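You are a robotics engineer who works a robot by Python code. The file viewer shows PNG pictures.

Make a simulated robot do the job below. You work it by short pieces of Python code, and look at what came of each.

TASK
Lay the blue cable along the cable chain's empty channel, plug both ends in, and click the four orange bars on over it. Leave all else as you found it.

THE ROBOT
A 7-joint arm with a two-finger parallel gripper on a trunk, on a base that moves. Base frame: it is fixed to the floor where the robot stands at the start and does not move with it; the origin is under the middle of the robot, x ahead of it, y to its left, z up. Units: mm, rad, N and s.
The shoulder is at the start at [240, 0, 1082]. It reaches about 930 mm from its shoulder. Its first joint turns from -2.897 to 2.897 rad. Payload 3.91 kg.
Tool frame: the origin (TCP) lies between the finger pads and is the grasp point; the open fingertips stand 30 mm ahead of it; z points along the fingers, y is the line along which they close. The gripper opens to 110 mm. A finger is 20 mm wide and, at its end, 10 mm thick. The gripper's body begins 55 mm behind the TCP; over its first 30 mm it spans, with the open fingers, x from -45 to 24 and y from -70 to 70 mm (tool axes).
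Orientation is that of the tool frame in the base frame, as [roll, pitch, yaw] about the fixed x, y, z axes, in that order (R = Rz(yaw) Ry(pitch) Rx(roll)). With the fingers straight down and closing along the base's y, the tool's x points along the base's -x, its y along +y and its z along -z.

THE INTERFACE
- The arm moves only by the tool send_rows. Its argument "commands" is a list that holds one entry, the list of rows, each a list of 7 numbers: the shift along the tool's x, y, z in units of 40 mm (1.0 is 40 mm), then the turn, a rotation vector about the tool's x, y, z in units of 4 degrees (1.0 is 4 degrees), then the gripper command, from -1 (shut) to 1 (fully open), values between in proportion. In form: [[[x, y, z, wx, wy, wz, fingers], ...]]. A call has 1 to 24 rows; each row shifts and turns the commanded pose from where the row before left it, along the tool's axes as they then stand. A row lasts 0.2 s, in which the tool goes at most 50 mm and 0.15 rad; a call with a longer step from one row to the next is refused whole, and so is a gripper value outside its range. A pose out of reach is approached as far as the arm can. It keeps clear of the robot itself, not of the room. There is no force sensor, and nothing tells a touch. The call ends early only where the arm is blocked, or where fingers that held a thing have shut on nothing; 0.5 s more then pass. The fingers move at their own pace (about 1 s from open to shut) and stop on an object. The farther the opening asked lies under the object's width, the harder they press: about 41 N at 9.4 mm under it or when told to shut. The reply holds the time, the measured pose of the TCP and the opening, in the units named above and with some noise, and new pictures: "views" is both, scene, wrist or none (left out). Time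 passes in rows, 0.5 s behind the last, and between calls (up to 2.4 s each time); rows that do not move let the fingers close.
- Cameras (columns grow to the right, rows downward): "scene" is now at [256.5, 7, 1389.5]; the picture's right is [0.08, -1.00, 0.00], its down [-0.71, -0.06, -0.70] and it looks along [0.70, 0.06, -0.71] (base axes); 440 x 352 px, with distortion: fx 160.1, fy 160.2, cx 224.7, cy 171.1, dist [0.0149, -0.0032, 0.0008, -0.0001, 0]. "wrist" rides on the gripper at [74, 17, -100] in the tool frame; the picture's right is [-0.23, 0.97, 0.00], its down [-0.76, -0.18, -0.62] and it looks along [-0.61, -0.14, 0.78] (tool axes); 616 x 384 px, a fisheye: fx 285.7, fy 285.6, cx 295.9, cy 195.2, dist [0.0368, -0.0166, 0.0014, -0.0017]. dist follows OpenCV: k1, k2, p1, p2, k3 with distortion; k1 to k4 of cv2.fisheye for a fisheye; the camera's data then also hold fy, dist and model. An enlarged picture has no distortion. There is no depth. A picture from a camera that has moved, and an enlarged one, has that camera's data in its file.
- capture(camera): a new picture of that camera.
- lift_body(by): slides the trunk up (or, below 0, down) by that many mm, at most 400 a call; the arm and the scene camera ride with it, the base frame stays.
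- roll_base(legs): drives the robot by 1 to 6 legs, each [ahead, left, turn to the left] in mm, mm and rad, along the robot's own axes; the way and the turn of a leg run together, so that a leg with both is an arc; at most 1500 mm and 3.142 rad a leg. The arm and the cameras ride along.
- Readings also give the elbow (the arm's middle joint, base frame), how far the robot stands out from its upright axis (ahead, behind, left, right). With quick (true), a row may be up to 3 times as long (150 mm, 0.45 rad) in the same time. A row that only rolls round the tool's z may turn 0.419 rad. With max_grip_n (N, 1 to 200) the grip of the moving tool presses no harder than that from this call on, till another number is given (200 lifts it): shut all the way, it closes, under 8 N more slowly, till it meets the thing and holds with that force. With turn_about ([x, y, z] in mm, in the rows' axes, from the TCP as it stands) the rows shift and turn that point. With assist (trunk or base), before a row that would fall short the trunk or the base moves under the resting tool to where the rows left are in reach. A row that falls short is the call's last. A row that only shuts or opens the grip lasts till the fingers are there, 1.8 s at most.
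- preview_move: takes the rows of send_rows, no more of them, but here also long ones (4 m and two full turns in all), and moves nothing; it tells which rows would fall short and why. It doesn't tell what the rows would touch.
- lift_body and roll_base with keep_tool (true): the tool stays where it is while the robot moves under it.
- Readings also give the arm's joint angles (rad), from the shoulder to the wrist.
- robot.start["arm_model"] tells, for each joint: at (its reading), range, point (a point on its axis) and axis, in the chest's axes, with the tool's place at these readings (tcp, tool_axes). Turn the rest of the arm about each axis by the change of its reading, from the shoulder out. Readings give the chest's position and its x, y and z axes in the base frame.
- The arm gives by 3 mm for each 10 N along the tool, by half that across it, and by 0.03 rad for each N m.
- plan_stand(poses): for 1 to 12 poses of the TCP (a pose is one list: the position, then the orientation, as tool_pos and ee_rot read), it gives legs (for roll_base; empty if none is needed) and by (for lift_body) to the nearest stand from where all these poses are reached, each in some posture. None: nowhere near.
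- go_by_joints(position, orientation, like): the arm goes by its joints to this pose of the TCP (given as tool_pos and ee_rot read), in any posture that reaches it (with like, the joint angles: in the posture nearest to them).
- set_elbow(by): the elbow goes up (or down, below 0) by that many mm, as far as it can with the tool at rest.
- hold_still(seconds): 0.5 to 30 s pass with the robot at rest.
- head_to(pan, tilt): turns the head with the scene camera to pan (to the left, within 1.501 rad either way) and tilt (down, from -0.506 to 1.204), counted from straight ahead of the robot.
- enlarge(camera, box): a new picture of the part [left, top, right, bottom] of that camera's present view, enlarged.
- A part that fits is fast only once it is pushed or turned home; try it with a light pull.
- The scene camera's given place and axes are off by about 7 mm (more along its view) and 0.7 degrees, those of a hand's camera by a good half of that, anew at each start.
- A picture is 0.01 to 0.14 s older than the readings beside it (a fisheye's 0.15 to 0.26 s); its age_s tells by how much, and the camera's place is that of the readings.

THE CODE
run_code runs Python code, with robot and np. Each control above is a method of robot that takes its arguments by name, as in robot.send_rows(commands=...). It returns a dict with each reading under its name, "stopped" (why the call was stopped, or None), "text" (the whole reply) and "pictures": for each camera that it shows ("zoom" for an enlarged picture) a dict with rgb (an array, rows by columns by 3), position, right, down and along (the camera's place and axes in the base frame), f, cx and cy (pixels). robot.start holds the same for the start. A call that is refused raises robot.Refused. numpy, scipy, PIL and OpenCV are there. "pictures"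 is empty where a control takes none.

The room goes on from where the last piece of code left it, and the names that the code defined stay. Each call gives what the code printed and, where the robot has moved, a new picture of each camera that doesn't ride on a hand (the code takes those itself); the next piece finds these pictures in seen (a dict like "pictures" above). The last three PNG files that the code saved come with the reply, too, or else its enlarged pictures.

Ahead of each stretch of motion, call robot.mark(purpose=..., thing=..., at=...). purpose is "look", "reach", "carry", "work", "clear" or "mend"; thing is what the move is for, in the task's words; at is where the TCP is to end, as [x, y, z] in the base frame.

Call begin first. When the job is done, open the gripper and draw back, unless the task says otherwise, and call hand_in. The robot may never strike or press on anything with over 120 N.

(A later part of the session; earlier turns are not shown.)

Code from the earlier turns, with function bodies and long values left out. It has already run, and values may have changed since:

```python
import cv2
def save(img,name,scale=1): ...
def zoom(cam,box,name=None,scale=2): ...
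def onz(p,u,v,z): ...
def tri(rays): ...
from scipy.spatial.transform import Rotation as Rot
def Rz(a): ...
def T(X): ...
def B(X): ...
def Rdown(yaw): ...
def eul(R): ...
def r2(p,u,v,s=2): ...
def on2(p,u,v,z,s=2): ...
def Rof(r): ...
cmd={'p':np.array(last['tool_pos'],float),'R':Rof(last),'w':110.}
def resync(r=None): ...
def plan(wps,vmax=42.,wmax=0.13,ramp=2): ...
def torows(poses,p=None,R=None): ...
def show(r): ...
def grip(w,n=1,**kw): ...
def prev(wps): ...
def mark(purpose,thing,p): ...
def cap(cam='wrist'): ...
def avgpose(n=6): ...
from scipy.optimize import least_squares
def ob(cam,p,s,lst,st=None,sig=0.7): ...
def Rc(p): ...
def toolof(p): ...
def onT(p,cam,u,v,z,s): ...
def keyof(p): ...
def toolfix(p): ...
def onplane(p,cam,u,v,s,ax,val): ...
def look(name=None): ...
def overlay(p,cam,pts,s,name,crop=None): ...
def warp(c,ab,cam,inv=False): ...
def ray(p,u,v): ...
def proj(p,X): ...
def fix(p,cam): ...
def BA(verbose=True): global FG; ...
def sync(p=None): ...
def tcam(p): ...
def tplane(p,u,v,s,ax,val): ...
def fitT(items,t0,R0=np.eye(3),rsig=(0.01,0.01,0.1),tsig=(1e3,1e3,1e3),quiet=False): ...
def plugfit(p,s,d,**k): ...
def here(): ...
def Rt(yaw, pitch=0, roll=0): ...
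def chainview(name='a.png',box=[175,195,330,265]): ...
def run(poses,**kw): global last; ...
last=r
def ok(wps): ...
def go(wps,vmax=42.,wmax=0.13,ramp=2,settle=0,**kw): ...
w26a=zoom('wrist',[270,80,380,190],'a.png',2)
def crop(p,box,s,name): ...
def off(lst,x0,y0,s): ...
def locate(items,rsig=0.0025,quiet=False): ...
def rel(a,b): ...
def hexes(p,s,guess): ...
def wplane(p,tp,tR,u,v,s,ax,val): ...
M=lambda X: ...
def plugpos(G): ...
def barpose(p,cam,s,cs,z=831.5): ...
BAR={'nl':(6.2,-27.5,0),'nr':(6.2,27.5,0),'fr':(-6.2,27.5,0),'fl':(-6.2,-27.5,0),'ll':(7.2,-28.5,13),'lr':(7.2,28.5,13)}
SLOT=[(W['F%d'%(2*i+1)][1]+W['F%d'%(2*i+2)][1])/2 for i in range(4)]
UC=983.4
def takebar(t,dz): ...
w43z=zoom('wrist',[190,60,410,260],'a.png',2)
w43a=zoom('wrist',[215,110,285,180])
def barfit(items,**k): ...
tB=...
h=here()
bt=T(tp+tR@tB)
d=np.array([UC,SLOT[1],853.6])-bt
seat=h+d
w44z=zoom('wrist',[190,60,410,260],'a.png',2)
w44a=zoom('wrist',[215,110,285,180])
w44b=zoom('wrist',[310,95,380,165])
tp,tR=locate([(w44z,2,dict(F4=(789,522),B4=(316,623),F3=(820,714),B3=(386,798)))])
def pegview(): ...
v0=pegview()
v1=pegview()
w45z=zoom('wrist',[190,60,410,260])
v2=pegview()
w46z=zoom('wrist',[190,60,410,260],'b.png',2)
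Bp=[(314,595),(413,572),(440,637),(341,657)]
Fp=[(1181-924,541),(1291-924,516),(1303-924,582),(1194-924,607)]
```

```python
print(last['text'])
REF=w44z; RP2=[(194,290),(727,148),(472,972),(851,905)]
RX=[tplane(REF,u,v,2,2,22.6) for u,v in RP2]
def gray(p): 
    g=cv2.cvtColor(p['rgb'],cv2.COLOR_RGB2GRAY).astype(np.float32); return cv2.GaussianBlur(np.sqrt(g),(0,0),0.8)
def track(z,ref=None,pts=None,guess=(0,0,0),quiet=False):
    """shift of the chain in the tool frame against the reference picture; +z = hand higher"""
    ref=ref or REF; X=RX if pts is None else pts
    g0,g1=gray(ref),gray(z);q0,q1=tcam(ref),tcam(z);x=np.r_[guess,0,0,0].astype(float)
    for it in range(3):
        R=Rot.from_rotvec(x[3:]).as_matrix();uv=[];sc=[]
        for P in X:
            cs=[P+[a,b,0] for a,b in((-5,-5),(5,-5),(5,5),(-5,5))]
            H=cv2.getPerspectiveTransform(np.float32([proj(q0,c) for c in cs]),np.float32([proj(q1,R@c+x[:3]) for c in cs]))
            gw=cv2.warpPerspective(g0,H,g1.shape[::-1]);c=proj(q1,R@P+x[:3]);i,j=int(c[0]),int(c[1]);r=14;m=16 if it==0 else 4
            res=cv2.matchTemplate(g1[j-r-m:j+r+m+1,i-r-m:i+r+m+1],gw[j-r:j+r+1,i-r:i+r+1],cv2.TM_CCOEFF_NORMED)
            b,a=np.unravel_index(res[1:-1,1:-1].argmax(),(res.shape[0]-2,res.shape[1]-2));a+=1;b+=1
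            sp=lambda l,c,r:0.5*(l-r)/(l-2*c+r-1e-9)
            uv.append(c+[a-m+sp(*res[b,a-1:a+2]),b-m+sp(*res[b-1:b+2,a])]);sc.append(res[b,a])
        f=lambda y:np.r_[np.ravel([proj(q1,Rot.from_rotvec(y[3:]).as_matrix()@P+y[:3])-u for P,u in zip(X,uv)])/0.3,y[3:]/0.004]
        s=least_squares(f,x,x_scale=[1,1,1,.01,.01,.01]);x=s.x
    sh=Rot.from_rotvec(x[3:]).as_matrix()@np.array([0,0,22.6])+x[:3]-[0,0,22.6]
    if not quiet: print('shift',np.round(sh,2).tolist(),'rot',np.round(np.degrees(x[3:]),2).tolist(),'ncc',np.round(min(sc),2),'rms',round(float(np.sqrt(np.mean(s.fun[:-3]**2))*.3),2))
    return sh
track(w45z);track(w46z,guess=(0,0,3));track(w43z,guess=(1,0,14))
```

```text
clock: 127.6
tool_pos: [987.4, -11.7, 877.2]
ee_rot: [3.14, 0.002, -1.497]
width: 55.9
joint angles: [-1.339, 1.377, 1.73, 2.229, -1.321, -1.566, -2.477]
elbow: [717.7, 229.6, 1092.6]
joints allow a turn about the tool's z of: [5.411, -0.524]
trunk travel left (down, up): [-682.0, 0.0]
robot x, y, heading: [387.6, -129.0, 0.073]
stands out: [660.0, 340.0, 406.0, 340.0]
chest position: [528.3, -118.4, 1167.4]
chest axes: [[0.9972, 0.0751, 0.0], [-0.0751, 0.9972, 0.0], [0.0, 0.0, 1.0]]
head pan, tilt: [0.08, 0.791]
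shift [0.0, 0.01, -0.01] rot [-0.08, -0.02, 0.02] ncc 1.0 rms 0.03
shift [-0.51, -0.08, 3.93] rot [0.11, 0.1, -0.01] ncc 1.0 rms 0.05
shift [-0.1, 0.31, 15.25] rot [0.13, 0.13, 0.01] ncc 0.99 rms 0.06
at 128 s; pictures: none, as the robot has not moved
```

```python
mark('mend','orange bar',seat)
h=here(); z0=h+[0,-0.0,-3.93]   # commanded pose of the pressed height
go([(z0+[0,0,12],None,None)],vmax=6,ramp=1,settle=1)
gz=3
for dz in (3,1,-1,-3,-5,-7,-9):
    go([(z0+[0,0,dz],None,None)],vmax=5,ramp=0,settle=3)
    print(dz,end=' '); sh=track(zoom('wrist',[190,60,410,260]),guess=(0,0,max(dz,0)))
v3=pegview(); save(np.hstack([v0,v3]),'a.png')
```

```text
t 128.6 pos [982.4 -90.9 882.1] err [-0.9  0.1 -0.4] angerr [0.11, 0.09, -0.41] w 55.9 stopped None q [-1.339, 1.382, 1.714, 2.232, -1.335, -1.574, -2.478] elbow [ 735.7  172.8 1094.6]
t 129.7 pos [981.5 -90.3 874.3] err [-1.7  0.7  0.8] angerr [0.11, 0.09, -0.41] w 55.9 stopped None q [-1.339, 1.37, 1.735, 2.227, -1.312, -1.566, -2.475] elbow [ 735.9  170.4 1090.2]
3 shift [-0.41, -0.03, 1.27] rot [0.09, 0.07, 0.01] ncc 1.0 rms 0.03
t 130.6 pos [981.8 -90.7 873.3] err [-1.5  0.3  1.8] angerr [0.06, -0.03, -0.41] w 55.9 stopped None q [-1.342, 1.368, 1.738, 2.225, -1.309, -1.562, -2.473] elbow [ 735.1  172.9 1091.2]
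1 shift [0.0, -0.0, -0.01] rot [0.05, 0.04, 0.0] ncc 1.0 rms 0.02
t 131.5 pos [981.8 -90.8 873.3] err [-1.5  0.2  3.8] angerr [0.06, -0.03, -0.41] w 55.9 stopped None q [-1.34, 1.367, 1.738, 2.225, -1.309, -1.564, -2.473] elbow [ 734.1  172.8 1089.2]
-1 shift [0.0, 0.0, 0.0] rot [0.03, 0.06, 0.01] ncc 1.0 rms 0.02
t 132.4 pos [981.8 -90.8 873.3] err [-1.5  0.2  5.8] angerr [0.06, -0.03, -0.41] w 55.9 stopped None q [-1.34, 1.367, 1.738, 2.224, -1.307, -1.564, -2.473] elbow [ 734.1  172.8 1089.2]
-3 shift [0.0, 0.0, 0.0] rot [0.02, 0.06, 0.0] ncc 1.0 rms 0.02
t 133.3 pos [981.8 -90.8 873.3] err [-1.5  0.2  7.8] angerr [0.06, -0.03, -0.41] w 55.9 stopped None q [-1.34, 1.367, 1.738, 2.224, -1.307, -1.564, -2.471] elbow [ 734.1  172.8 1089.2]
-5 shift [0.0, 0.0, -0.01] rot [-0.0, 0.05, 0.0] ncc 1.0 rms 0.02
t 134.2 pos [981.8 -90.7 873.3] err [-1.5  0.3  9.8] angerr [-0.12, -0.15, -0.41] w 55.9 stopped None q [-1.342, 1.365, 1.738, 2.224, -1.307, -1.562, -2.47] elbow [ 734.1  172.8 1089.2]
-7 shift [-0.0, 0.01, -0.01] rot [-0.02, 0.01, -0.01] ncc 1.0 rms 0.01
t 135.1 pos [981.8 -90.7 873.3] err [-1.5  0.3 11.8] angerr [-0.12, -0.15, -0.41] w 55.9 stopped None q [-1.34, 1.365, 1.738, 2.222, -1.307, -1.562, -2.47] elbow [ 732.5  173.1 1089.2]
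-9 shift [0.0, 0.02, -0.03] rot [0.01, 0.0, -0.04] ncc 1.0 rms 0.01
at 135 s; pictures: scene, a.png
```

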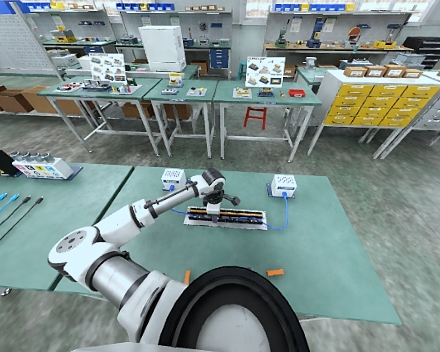

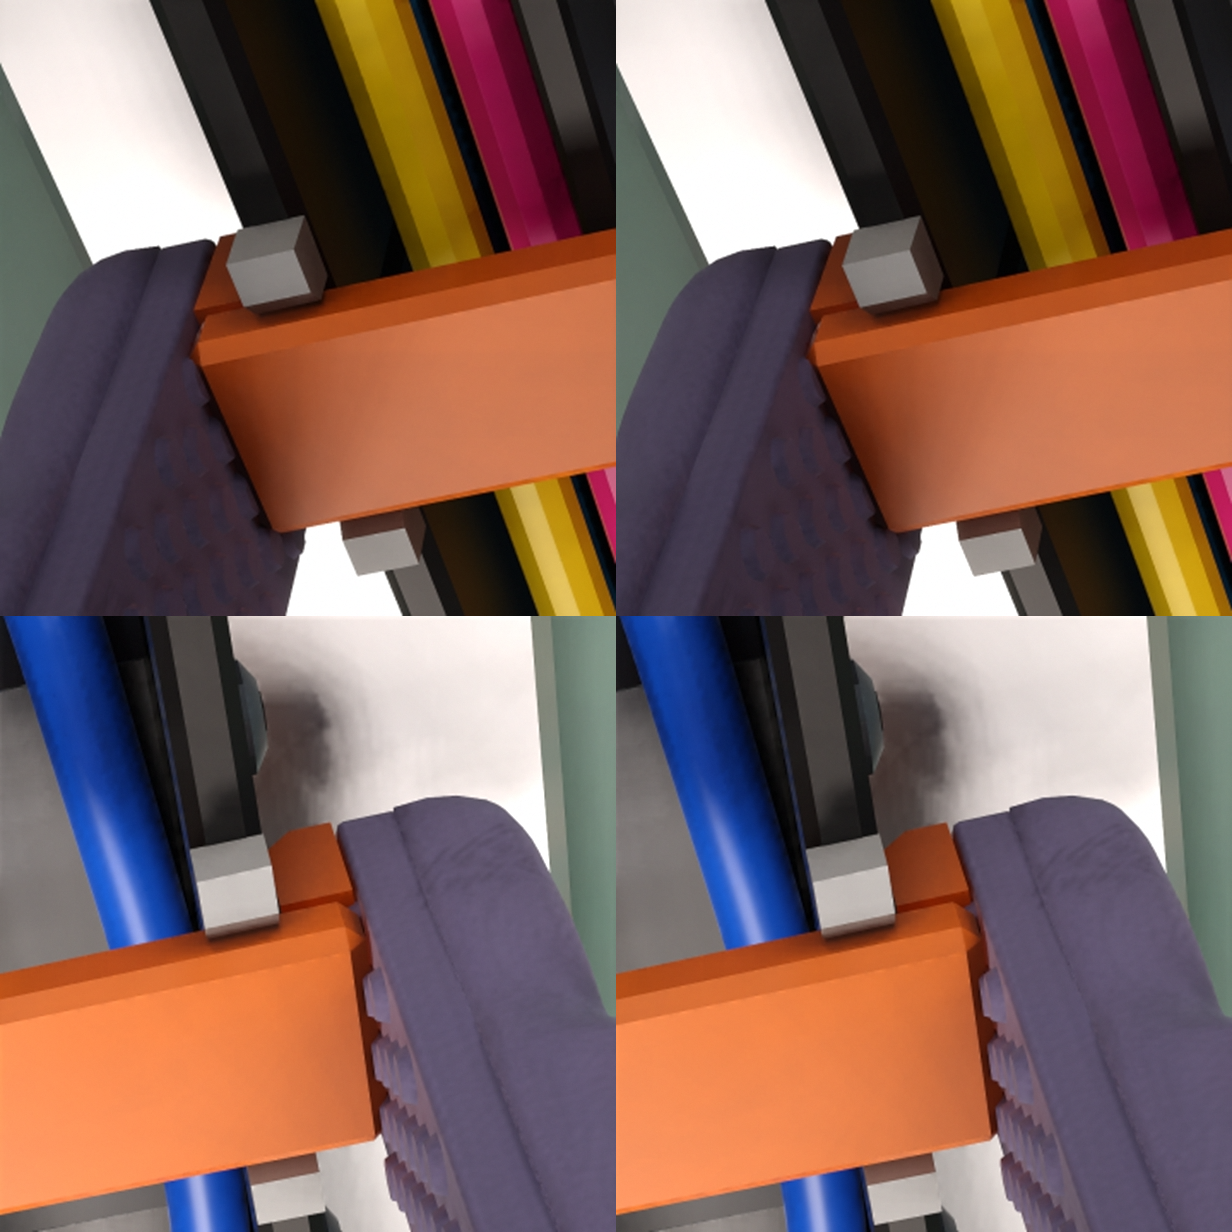

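```python
mark('work','orange bar',seat)
go([(z0+[0,0,1.0],None,None)],vmax=3,ramp=1,settle=2); track(zoom('wrist',[190,60,410,260]))
go([(z0+[0,0,2.6],None,None)],vmax=1,ramp=0,settle=3); track(zoom('wrist',[190,60,410,260]))
```

```text
t 136.6 pos [981.8 -90.8 873.3] err [-1.5  0.2  1.8] angerr [-0.11, -0.03, -0.41] w 55.9 stopped None q [-1.342, 1.365, 1.737, 2.225, -1.307, -1.566, -2.471] elbow [ 732.5  173.1 1089.2]
shift [-0.0, -0.0, -0.01] rot [0.04, 0.04, -0.01] ncc 1.0 rms 0.01
t 137.7 pos [981.8 -90.8 873.3] err [-1.5  0.2  0.2] angerr [-0.11, -0.03, -0.36] w 55.9 stopped None q [-1.342, 1.365, 1.735, 2.225, -1.307, -1.567, -2.471] elbow [ 732.5  173.1 1089.2]
shift [-0.0, -0.01, -0.0] rot [0.07, 0.04, -0.01] ncc 1.0 rms 0.03
at 138 s; pictures: scene, 369_zoom.png, 371_zoom.png
```

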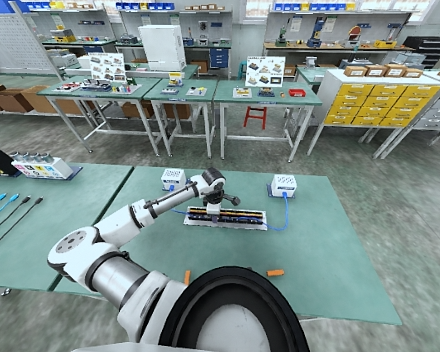

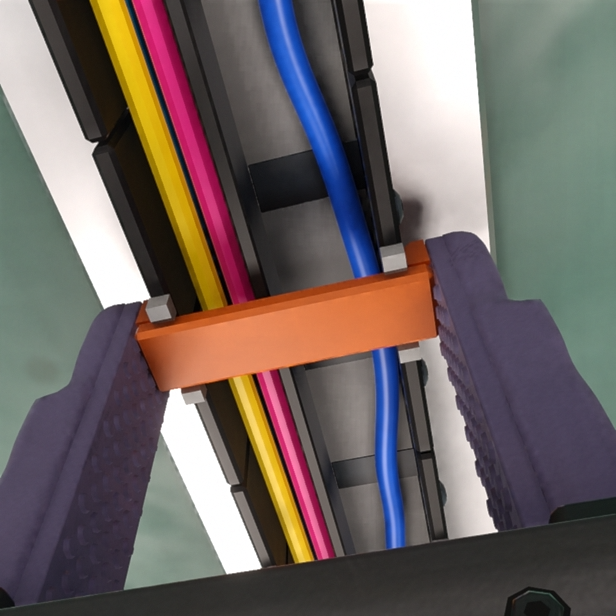

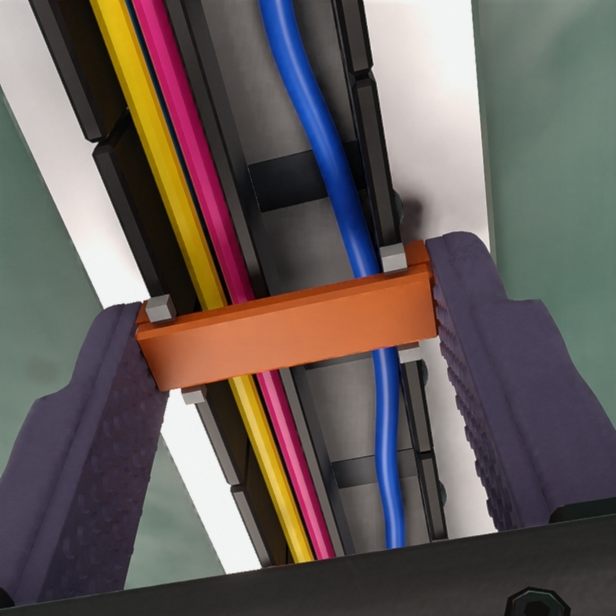

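```python
mark('clear','orange bar',here()+[0,0,30])
grip(72,4)
w47z=zoom('wrist',[190,60,410,260],'a.png',2); track(w47z,guess=(0,0,1))
z47=zoom('scene',[196,200,231,228],'b.png',2.5)
```

```text
t 139.3 pos [981.8 -90.8 873.4] err [-1.5  0.2  0.3] angerr [-0.06, -0.03, -0.07] w 71.9 stopped None q [-1.342, 1.363, 1.735, 2.225, -1.307, -1.567, -2.477] elbow [ 732.5  173.1 1089.2]
shift [-0.03, 0.03, 0.09] rot [0.01, 0.01, 0.27] ncc 1.0 rms 0.02
at 139 s; pictures: scene, a.png, b.png
```

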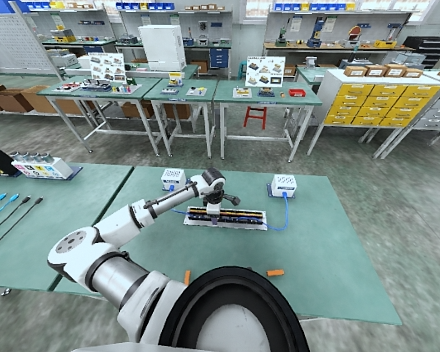

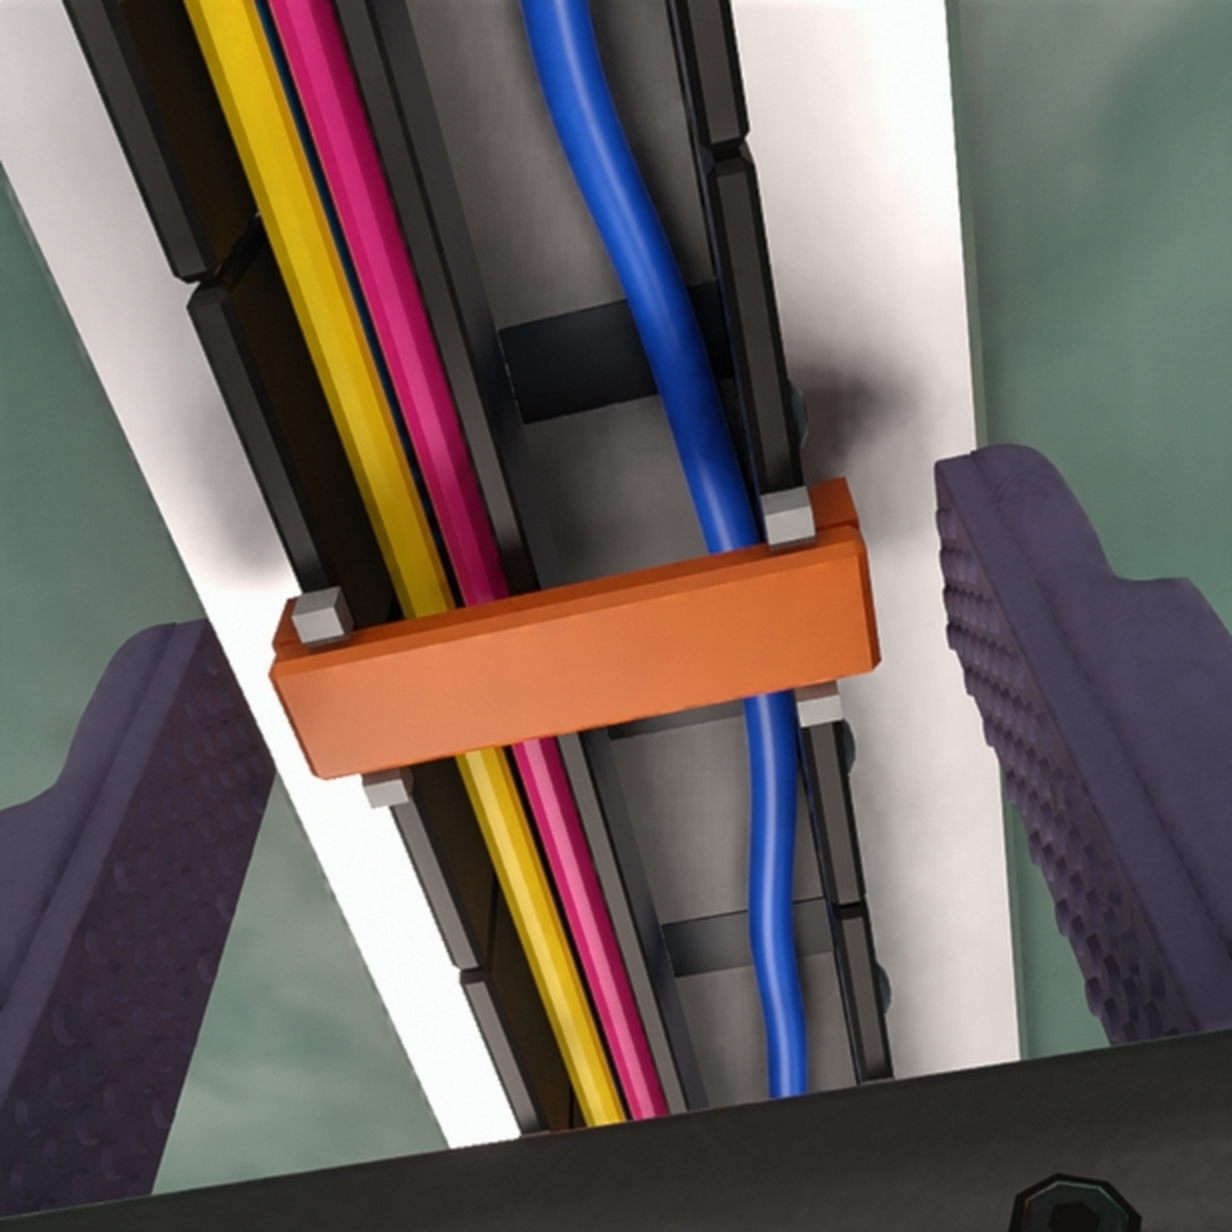

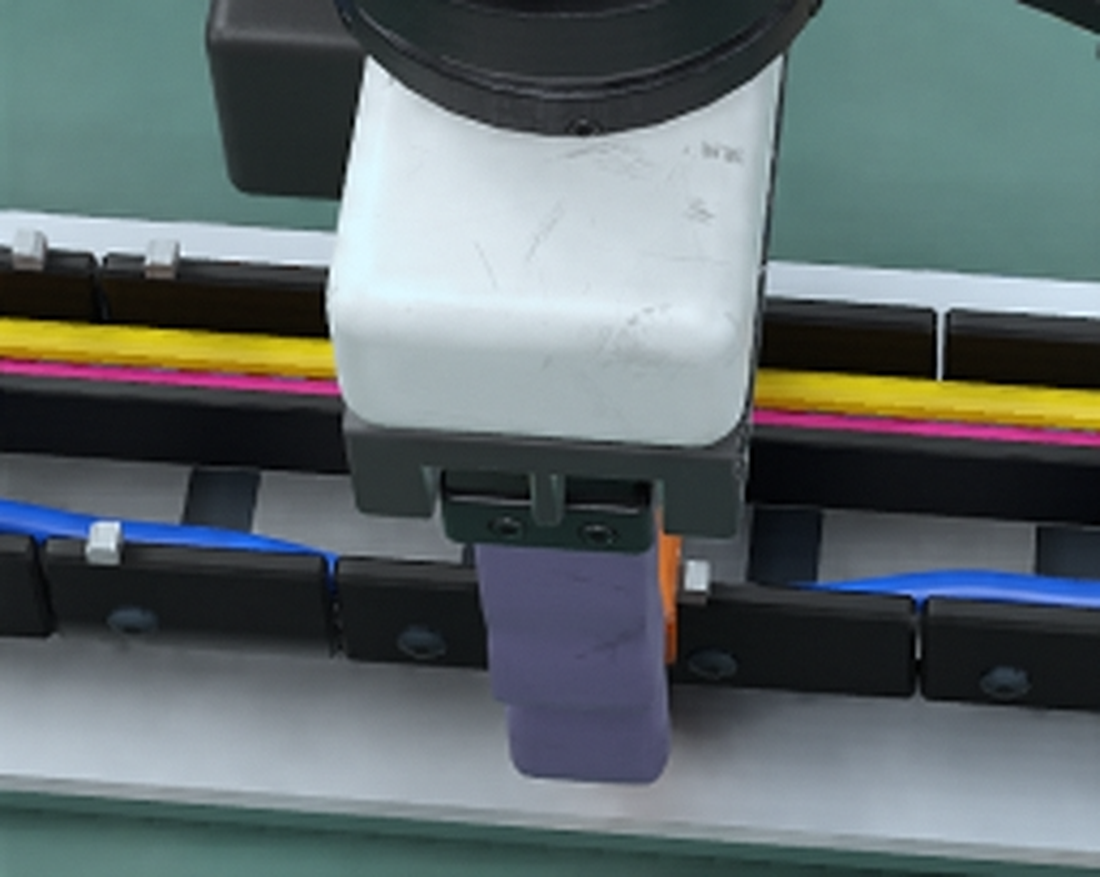

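```python
mark('work','orange bar',here())
grip(0,2); track(zoom('wrist',[190,60,410,260]))
z1=here()
for dz in (1,2):
    go([(z1+[0,0,dz],None,None)],vmax=1,ramp=0,settle=3); zz=zoom('wrist',[190,60,410,260],'a.png',1.5); sh=track(zz)
    if sh[2]>0.4: break
```

```text
t 140.5 pos [981.9 -90.8 873.5] err [-1.4  0.2  0.4] angerr [-0.06, -0.03, -0.07] w 56.0 stopped None q [-1.342, 1.363, 1.735, 2.225, -1.307, -1.567, -2.475] elbow [ 732.5  173.1 1089.2]
shift [-0.06, 0.04, 0.17] rot [0.02, 0.0, 0.27] ncc 1.0 rms 0.03
t 141.9 pos [981.9 -90.8 873.5] err [-1.4  0.2 -0.6] angerr [-0.06, 0.03, -0.07] w 56.0 stopped None q [-1.342, 1.363, 1.733, 2.225, -1.309, -1.567, -2.477] elbow [ 732.5  173.1 1089.2]
shift [-0.06, 0.05, 0.18] rot [0.04, 0.01, 0.26] ncc 1.0 rms 0.03
t 143.2 pos [982.6 -89.2 876.5] err [-0.6  1.8  1.4] angerr [-0.06, -0.03, -0.07] w 56.0 stopped None q [-1.342, 1.367, 1.728, 2.229, -1.314, -1.571, -2.477] elbow [ 733.8  174.  1089.6]
shift [-0.06, 0.02, 3.23] rot [0.02, 0.01, 0.25] ncc 1.0 rms 0.03
at 143 s; pictures: scene, a.png
```

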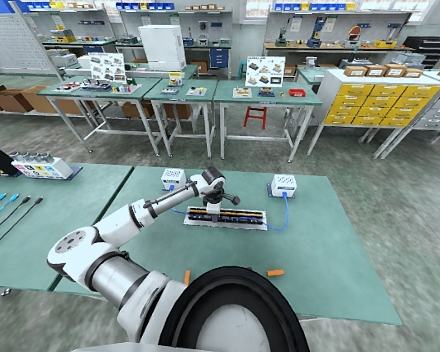

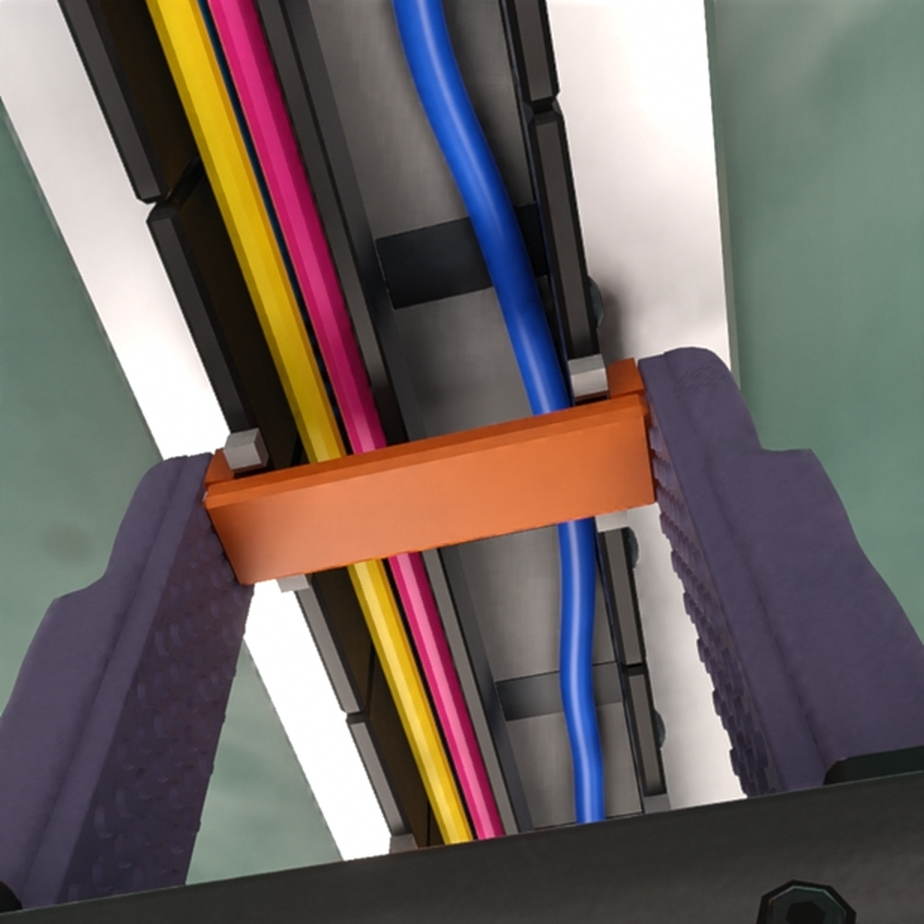

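```python
crop(z47,[240,195,320,285],12,'a.png')
crop(w47z,[360,225,460,375],8,'b.png')
crop(w47z,[120,280,230,420],8,'c.png')
```

```text
at 143 s; pictures: a.png, b.png, c.png
```

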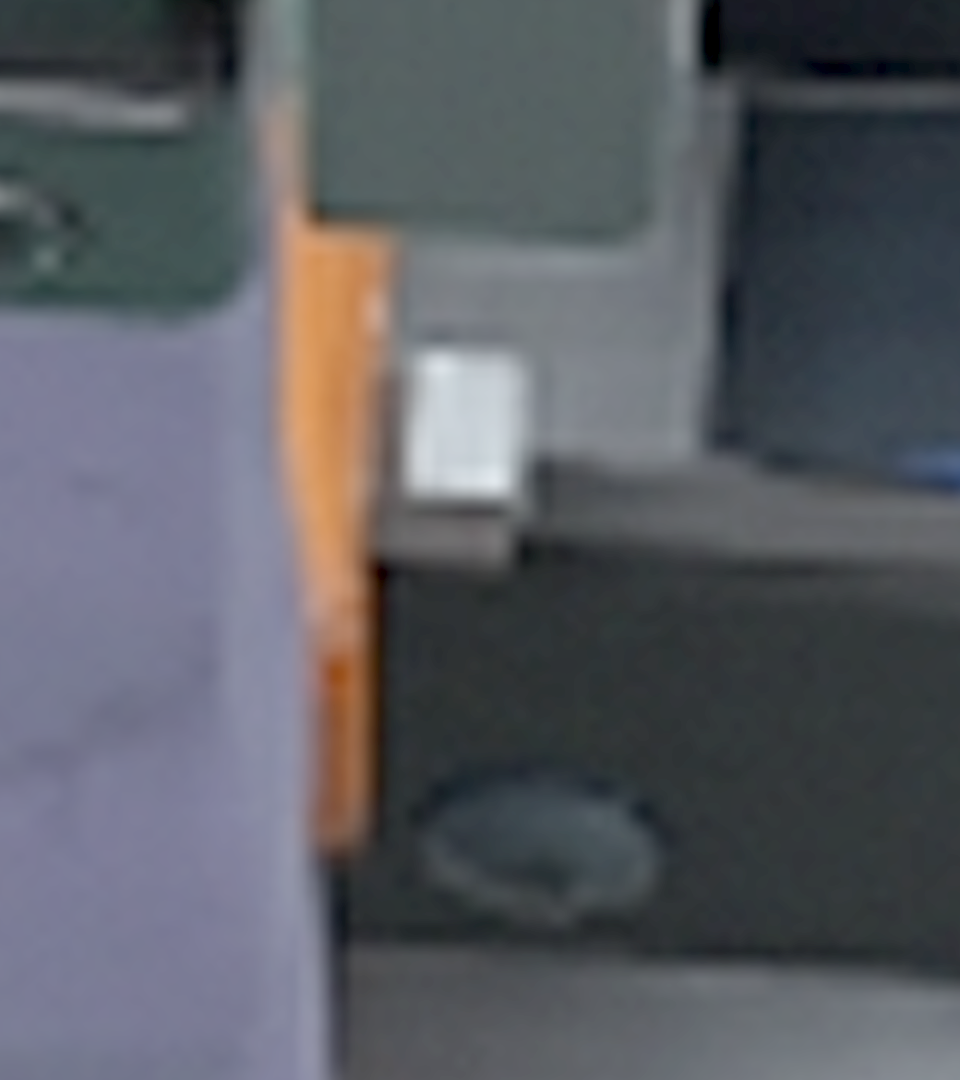

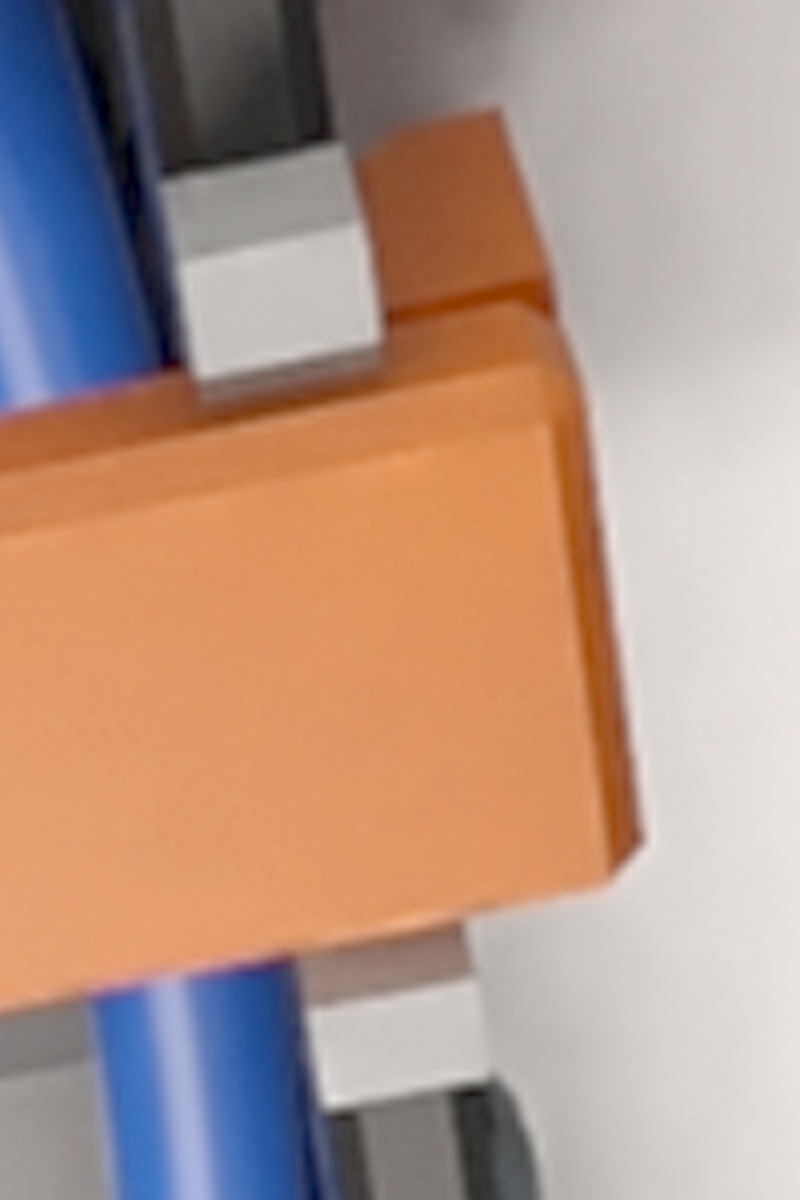

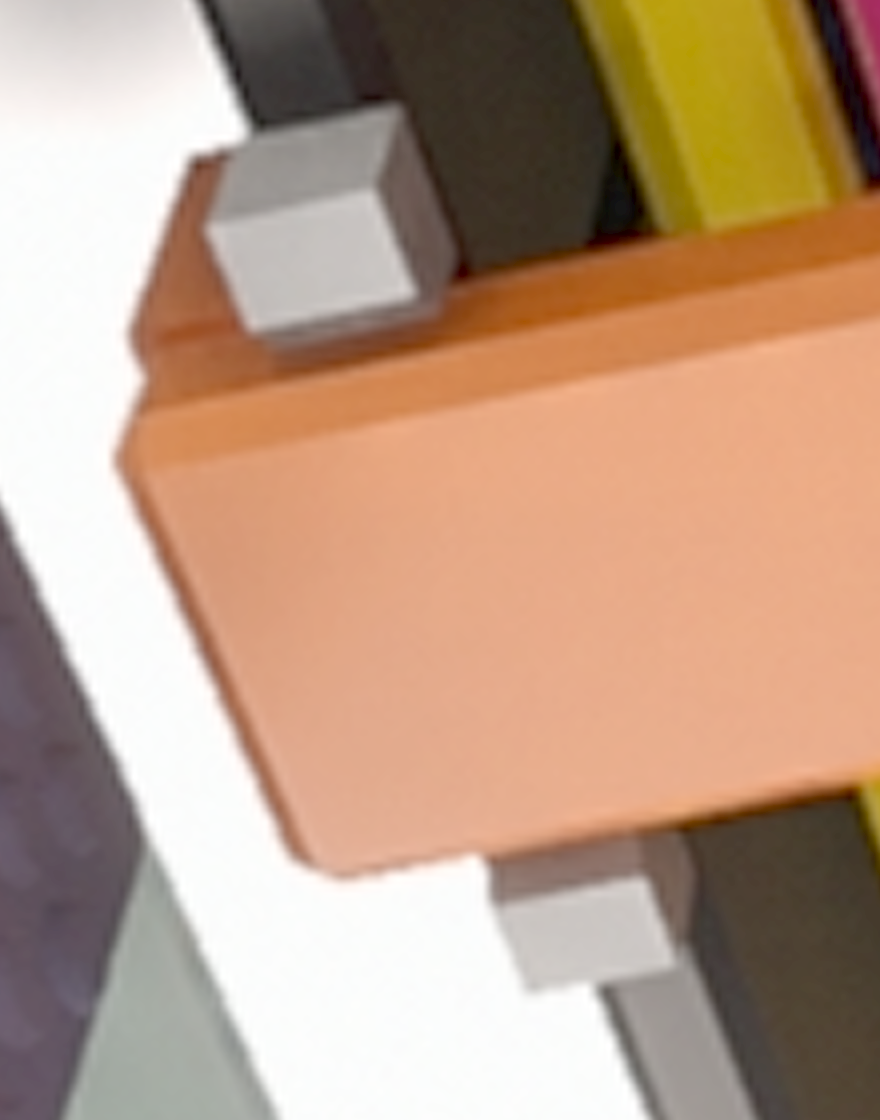

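```python
o=(240*12,195*12)
pk=onT(z47,'s',465+o[0],497+o[1],853.6,12);print('peg front top edge',pk,onT(z47,'s',468+o[0],350+o[1],853.6,12))
print('peg foot',onplane(z47,'s',460+o[0],567+o[1],12,0,pk[0]),'wall foot',onplane(z47,'s',460+o[0],945+o[1],12,0,pk[0]))
print('leg bottom',onplane(z47,'s',345+o[0],852+o[1],12,0,pk[0]-4.5),'leg top',onplane(z47,'s',345+o[0],660+o[1],12,0,pk[0]-4.5))
for z in (16,17,17.5,18,18.8):
    ob_=(360*8,225*8);oc=(120*8,280*8)
    nr,fr=[tplane(w47z,u+ob_[0],v+ob_[1],8,2,z) for u,v in[(551,422),(609,866)]]
    nl,fl=[tplane(w47z,u+oc[0],v+oc[1],8,2,z) for u,v in[(148,477),(333,868)]]
    print(z,(nr+fr+nl+fl)/4,'len',round((nr+fr-nl-fl)[1]/2,2),'wid',round((nr+nl-fr-fl)[0]/2,2),'legs',tplane(w47z,498+ob_[0],107+ob_[1],8,0,nr[0]+1.1),tplane(w47z,190+oc[0],160+oc[1],8,0,nl[0]+1.1))
for z in (18,18.4,19):
    P=[np.mean([tplane(w47z,u+oo[0],v+oo[1],8,2,z) for u,v in cs],0) for oo,cs in[(ob_,[(180,262),(362,222),(383,340),(198,380)]),(ob_,[(308,1010),(478,978),(492,1078),(325,1110)]),(oc,[(208,228),(376,187),(418,296),(250,335)]),(oc,[(493,905),(645,875),(680,968),(528,995)])]]
    print(z,np.mean(P,0),'sep',round((P[0]+P[1]-P[2]-P[3])[1]/2,2),'dx',round((P[0]-P[1]+P[2]-P[3])[0]/2,2))
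```

```text
peg front top edge [ 959.6 -103.3  853.6] [ 964.  -102.9  853.6]
peg foot [ 959.6 -103.1  849.5] wall foot [ 959.6 -102.5  827.2]
leg bottom [ 955.1 -100.1  841.2] leg top [ 955.1 -100.4  852.4]
16 [ 3.1  0.2 16. ] len 53.94 wid 11.67 legs [10.3 28.  29.4] [  9.8 -27.9  29.4]
17 [ 2.5  0.  17. ] len 54.42 wid 11.77 legs [ 9.7 28.1 30.6] [  9.3 -28.3  30.5]
17.5 [ 2.2 -0.  17.5] len 54.65 wid 11.83 legs [ 9.4 28.2 31.1] [  9.  -28.5  31.1]
18 [ 1.9 -0.1 18. ] len 54.89 wid 11.88 legs [ 9.2 28.2 31.7] [  8.7 -28.7  31.7]
18.8 [ 1.4 -0.2 18.8] len 55.28 wid 11.96 legs [ 8.7 28.3 32.6] [  8.2 -29.   32.6]
18 [ 2.3 -0.  18. ] sep 43.81 dx 20.01
18.4 [ 2.  -0.1 18.4] sep 43.96 dx 20.08
19 [ 1.7 -0.2 19. ] sep 44.19 dx 20.19
at 143 s; pictures: none, as the robot has not moved
```

```python
mark('mend','orange bar',seat)
zN=z0+[0,0,1.5]  # neutral command at the stop
go([(zN+[0,0,11],None,None)],vmax=6,ramp=1,settle=1)
def barpx(z):
    m=(z['rgb'][...,0].astype(int)-z['rgb'][...,2]>55)&(z['rgb'][...,0].astype(int)-z['rgb'][...,1]>45)&(z['rgb'][...,1].astype(int)>z['rgb'][...,2]+8)
    m=cv2.morphologyEx(m.astype(np.uint8),cv2.MORPH_OPEN,np.ones((5,5),np.uint8))
    n,l,st,ce=cv2.connectedComponentsWithStats(m);i=1+st[1:,4].argmax();return np.round(ce[i],2).tolist(),int(st[i,4])
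for dz in (-11,-14,-17):
    go([(zN+[0,0,dz],None,None)],vmax=5,ramp=1,settle=3)
    zz=zoom('wrist',[190,60,410,260],'a.png',1.5)
    print(dz,barpx(zz),end=' '); sh=track(zz)
    if sh[2]<-0.3: break
```

```text
t 144.2 pos [982.  -91.8 884.9] err [-1.2 -0.7  1.9] angerr [-0.06, -0.03, -0.07] w 56.0 stopped None q [-1.339, 1.389, 1.716, 2.236, -1.34, -1.567, -2.487] elbow [ 737.6  171.4 1097.4]
t 146.1 pos [982.4 -89.7 874. ] err [-0.9  1.3 13. ] angerr [-0.17, -0.38, -0.01] w 56.0 stopped None q [-1.34, 1.372, 1.738, 2.224, -1.311, -1.557, -2.475] elbow [ 732.1  171.6 1090.3]
-11 ([291.73, 327.12], 21997) shift [0.05, 0.0, 0.37] rot [-0.09, -0.05, 0.24] ncc 1.0 rms 0.03
t 147.2 pos [982.4 -89.7 874. ] err [-0.9  1.3 16. ] angerr [-0.06, -0.38, -0.01] w 56.0 stopped None q [-1.34, 1.37, 1.738, 2.222, -1.309, -1.559, -2.477] elbow [ 735.   171.5 1092.4]
SHORT clock: 147.2
tool_pos: [986.4, -9.9, 874.0]
ee_rot: [-3.135, -0.001, -1.49]
width: 56.0
joint angles: [-1.34, 1.37, 1.738, 2.222, -1.309, -1.559, -2.477]
elbow: [718.7, 230.4, 1092.4]
joints allow a turn about the tool's z of: [5.411, -0.524]
trunk travel left (down, up): [-682.0, 0.0]
robot x, y, heading: [387.6, -128.9, 0.073]
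stands out: [660.0, 340.0, 406.0, 340.0]
chest position: [527.1, -119.7, 1167.4]
chest axes: [[0.9972, 0.0751, 0.0024], [-0.0751, 0.9972, 0.0001], [-0.0024, -0.0002, 1.0]]
head pan, tilt: [0.08, 0.791]
Traceback (most recent call last):
  File "code94", line 9, in <module>
    go([(zN+[0,0,dz],None,None)],vmax=5,ramp=1,settle=3)
    ~~^^^^^^^^^^^^^^^^^^^^^^^^^^^^^^^^^^^^^^^^^^^^^^^^^^
  File "code50", line 2, in go
    ps=plan(wps,vmax,wmax,ramp); return run(ps+[ps[-1]]*settle,**kw)
                                        ~~~^^^^^^^^^^^^^^^^^^^^^^^^^
  File "code38", line 10, in run
    print('SHORT',r['text']); resync(); raise RuntimeError('move fell short')
                                        ^^^^^^^^^^^^^^^^^^^^^^^^^^^^^^^^^^^^^
RuntimeError: move fell short
at 147 s; pictures: scene, a.png
```

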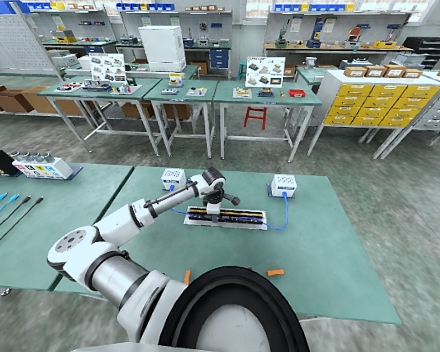

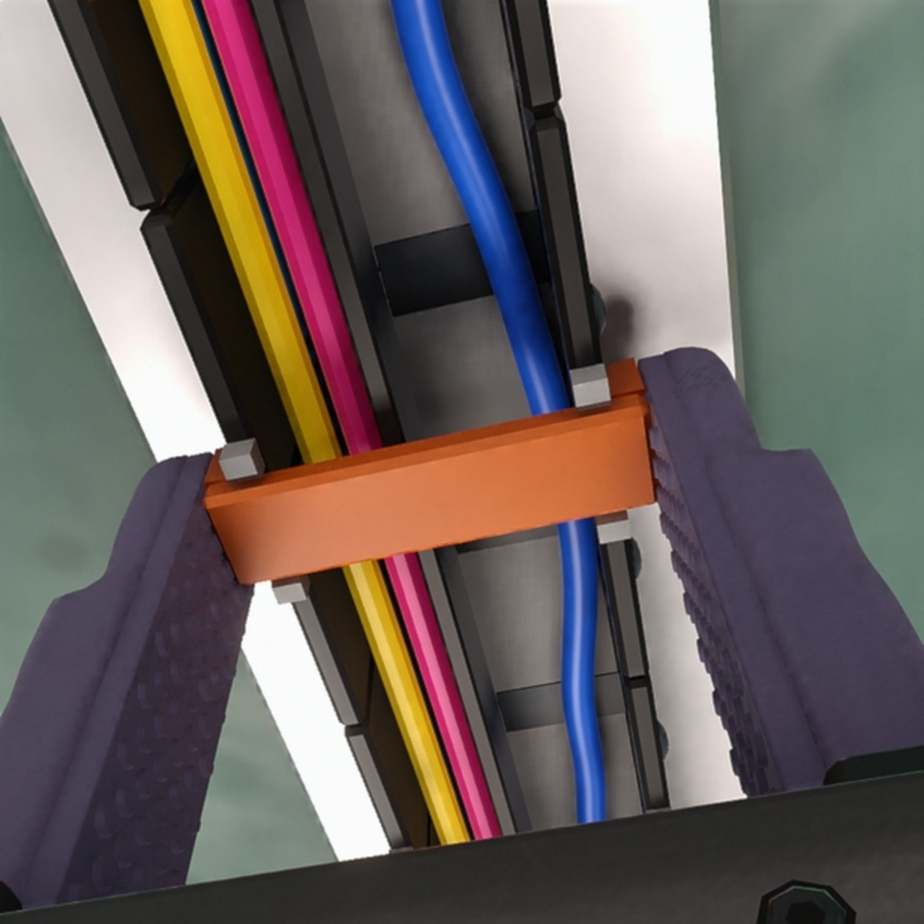

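```python
cmd['p']=B(zN+np.array([0,0,-14.])); cmd['R']=Rt(90); cmd['w']=0
import inspect
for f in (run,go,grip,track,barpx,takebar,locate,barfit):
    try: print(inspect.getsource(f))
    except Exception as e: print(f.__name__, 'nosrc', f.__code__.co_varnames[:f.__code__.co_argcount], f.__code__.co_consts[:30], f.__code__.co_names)
z=zoom('wrist',[190,60,410,260],'w50z',2)
print(track(z,[0,0,0]), barpx(z))
```

```text
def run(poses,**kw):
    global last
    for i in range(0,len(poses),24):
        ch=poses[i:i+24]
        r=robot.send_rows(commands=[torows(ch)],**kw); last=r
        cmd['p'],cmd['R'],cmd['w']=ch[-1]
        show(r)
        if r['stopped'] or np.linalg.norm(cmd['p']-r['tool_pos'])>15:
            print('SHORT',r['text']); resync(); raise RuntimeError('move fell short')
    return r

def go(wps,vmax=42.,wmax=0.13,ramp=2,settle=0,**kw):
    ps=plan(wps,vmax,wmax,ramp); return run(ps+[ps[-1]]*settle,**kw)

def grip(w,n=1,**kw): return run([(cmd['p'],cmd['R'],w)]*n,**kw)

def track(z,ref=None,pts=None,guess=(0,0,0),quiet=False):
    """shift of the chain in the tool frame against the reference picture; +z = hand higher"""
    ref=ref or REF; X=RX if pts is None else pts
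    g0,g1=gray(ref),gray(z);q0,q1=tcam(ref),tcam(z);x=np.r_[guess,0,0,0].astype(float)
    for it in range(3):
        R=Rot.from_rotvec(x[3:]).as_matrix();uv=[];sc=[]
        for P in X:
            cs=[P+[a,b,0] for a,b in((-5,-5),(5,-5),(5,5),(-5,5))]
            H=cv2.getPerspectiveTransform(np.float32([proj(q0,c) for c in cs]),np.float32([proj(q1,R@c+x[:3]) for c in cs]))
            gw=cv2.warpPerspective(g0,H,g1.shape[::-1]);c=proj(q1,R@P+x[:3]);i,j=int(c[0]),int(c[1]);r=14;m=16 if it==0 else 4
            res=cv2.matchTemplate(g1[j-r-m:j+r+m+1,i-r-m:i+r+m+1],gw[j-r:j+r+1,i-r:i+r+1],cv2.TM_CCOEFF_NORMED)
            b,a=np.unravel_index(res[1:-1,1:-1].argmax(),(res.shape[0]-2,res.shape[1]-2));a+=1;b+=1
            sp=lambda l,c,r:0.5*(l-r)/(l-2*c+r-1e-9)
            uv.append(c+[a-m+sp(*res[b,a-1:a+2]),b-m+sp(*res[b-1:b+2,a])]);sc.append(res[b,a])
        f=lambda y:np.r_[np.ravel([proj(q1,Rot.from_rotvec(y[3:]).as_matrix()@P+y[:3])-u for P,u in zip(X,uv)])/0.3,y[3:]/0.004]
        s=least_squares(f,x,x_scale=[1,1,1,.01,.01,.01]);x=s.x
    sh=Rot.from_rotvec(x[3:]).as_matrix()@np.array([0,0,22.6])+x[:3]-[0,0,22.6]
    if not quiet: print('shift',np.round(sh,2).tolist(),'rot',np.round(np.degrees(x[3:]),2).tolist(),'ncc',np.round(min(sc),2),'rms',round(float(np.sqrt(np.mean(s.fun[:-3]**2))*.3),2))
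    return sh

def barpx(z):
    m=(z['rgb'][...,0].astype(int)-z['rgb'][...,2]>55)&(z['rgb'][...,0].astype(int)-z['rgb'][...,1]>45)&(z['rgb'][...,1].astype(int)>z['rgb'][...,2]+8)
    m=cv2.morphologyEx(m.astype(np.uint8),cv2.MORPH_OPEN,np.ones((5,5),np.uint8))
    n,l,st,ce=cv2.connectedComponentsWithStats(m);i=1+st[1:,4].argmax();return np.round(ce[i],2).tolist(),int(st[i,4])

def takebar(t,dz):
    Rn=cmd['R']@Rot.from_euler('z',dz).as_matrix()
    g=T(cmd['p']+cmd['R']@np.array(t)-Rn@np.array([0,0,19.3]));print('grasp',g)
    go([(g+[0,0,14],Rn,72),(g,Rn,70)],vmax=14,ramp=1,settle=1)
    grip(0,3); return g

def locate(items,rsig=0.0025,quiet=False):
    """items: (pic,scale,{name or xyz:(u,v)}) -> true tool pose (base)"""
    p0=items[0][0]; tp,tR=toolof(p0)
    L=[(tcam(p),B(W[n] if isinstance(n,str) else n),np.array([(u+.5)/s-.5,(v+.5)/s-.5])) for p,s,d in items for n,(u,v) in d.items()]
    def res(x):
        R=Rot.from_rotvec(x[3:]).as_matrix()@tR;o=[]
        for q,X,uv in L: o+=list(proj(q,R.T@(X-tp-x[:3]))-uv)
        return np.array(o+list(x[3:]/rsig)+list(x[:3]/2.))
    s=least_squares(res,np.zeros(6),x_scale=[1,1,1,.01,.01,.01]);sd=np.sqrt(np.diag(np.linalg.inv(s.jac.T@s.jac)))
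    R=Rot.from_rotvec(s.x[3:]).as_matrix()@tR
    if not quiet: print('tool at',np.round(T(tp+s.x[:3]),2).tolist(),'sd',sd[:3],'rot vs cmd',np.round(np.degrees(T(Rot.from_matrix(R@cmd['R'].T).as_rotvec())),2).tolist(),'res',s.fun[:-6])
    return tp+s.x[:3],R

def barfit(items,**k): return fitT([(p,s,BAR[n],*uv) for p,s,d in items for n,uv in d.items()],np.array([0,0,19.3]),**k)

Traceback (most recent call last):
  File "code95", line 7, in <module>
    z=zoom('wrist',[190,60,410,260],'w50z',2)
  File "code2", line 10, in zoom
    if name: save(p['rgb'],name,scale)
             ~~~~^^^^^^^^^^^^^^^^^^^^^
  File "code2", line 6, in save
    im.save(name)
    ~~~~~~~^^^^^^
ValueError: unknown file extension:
at 147 s; pictures: 389_zoom.png
```

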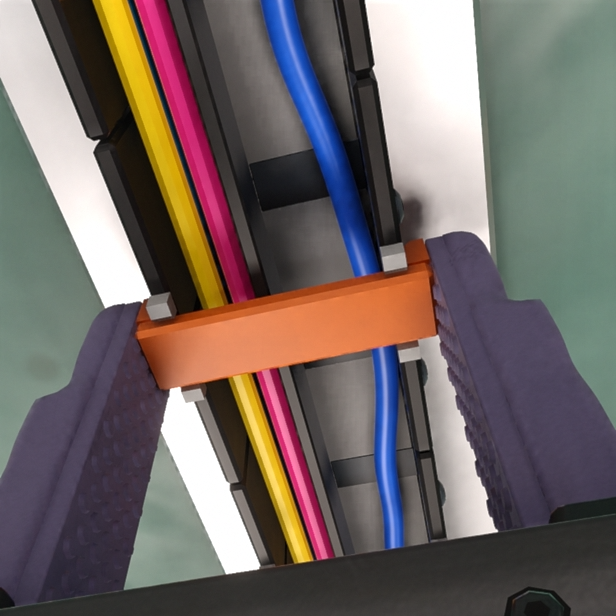

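```python
z=zoom('wrist',[190,60,410,260],'w50z.png',2)
print(track(z), barpx(z))
print(BAR)
```

```text
shift [0.05, 0.01, 0.36] rot [-0.11, 0.01, 0.25] ncc 1.0 rms 0.04
[0.  0.  0.4] ([291.08, 330.59], 22740)
{'nl': (6.2, -27.5, 0), 'nr': (6.2, 27.5, 0), 'fr': (-6.2, 27.5, 0), 'fl': (-6.2, -27.5, 0), 'll': (7.2, -28.5, 13), 'lr': (7.2, 28.5, 13)}
at 147 s; pictures: w50z.png
```

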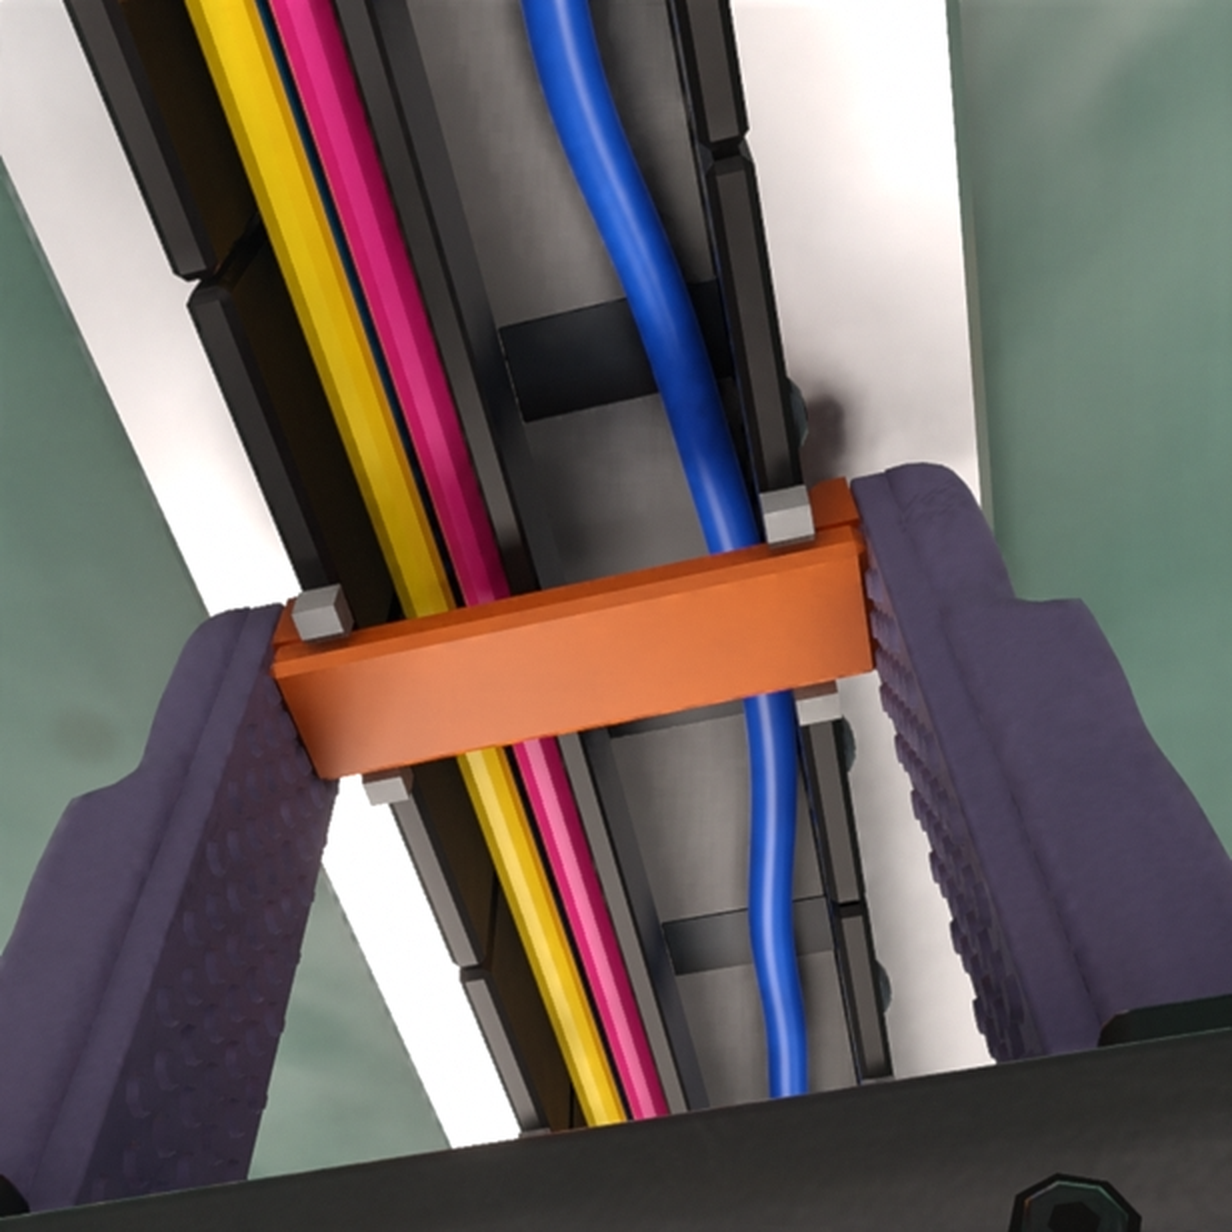

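```python
w50z=z
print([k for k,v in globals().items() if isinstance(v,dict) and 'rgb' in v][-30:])
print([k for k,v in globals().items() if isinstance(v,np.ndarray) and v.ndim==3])
for i in range(3):
    z=zoom('wrist',[190,60,410,260]); print(barpx(z))
pv=pegview(); save(pv,'pv50.png',1)
```

```text
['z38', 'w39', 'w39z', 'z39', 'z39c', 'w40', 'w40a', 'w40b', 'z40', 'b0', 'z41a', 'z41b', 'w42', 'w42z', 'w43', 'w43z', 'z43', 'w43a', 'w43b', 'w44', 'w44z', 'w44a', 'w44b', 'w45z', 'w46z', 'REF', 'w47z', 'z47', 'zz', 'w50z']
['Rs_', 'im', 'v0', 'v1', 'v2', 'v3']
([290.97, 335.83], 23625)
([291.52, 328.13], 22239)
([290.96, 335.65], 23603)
at 147 s; pictures: pv50.png
```

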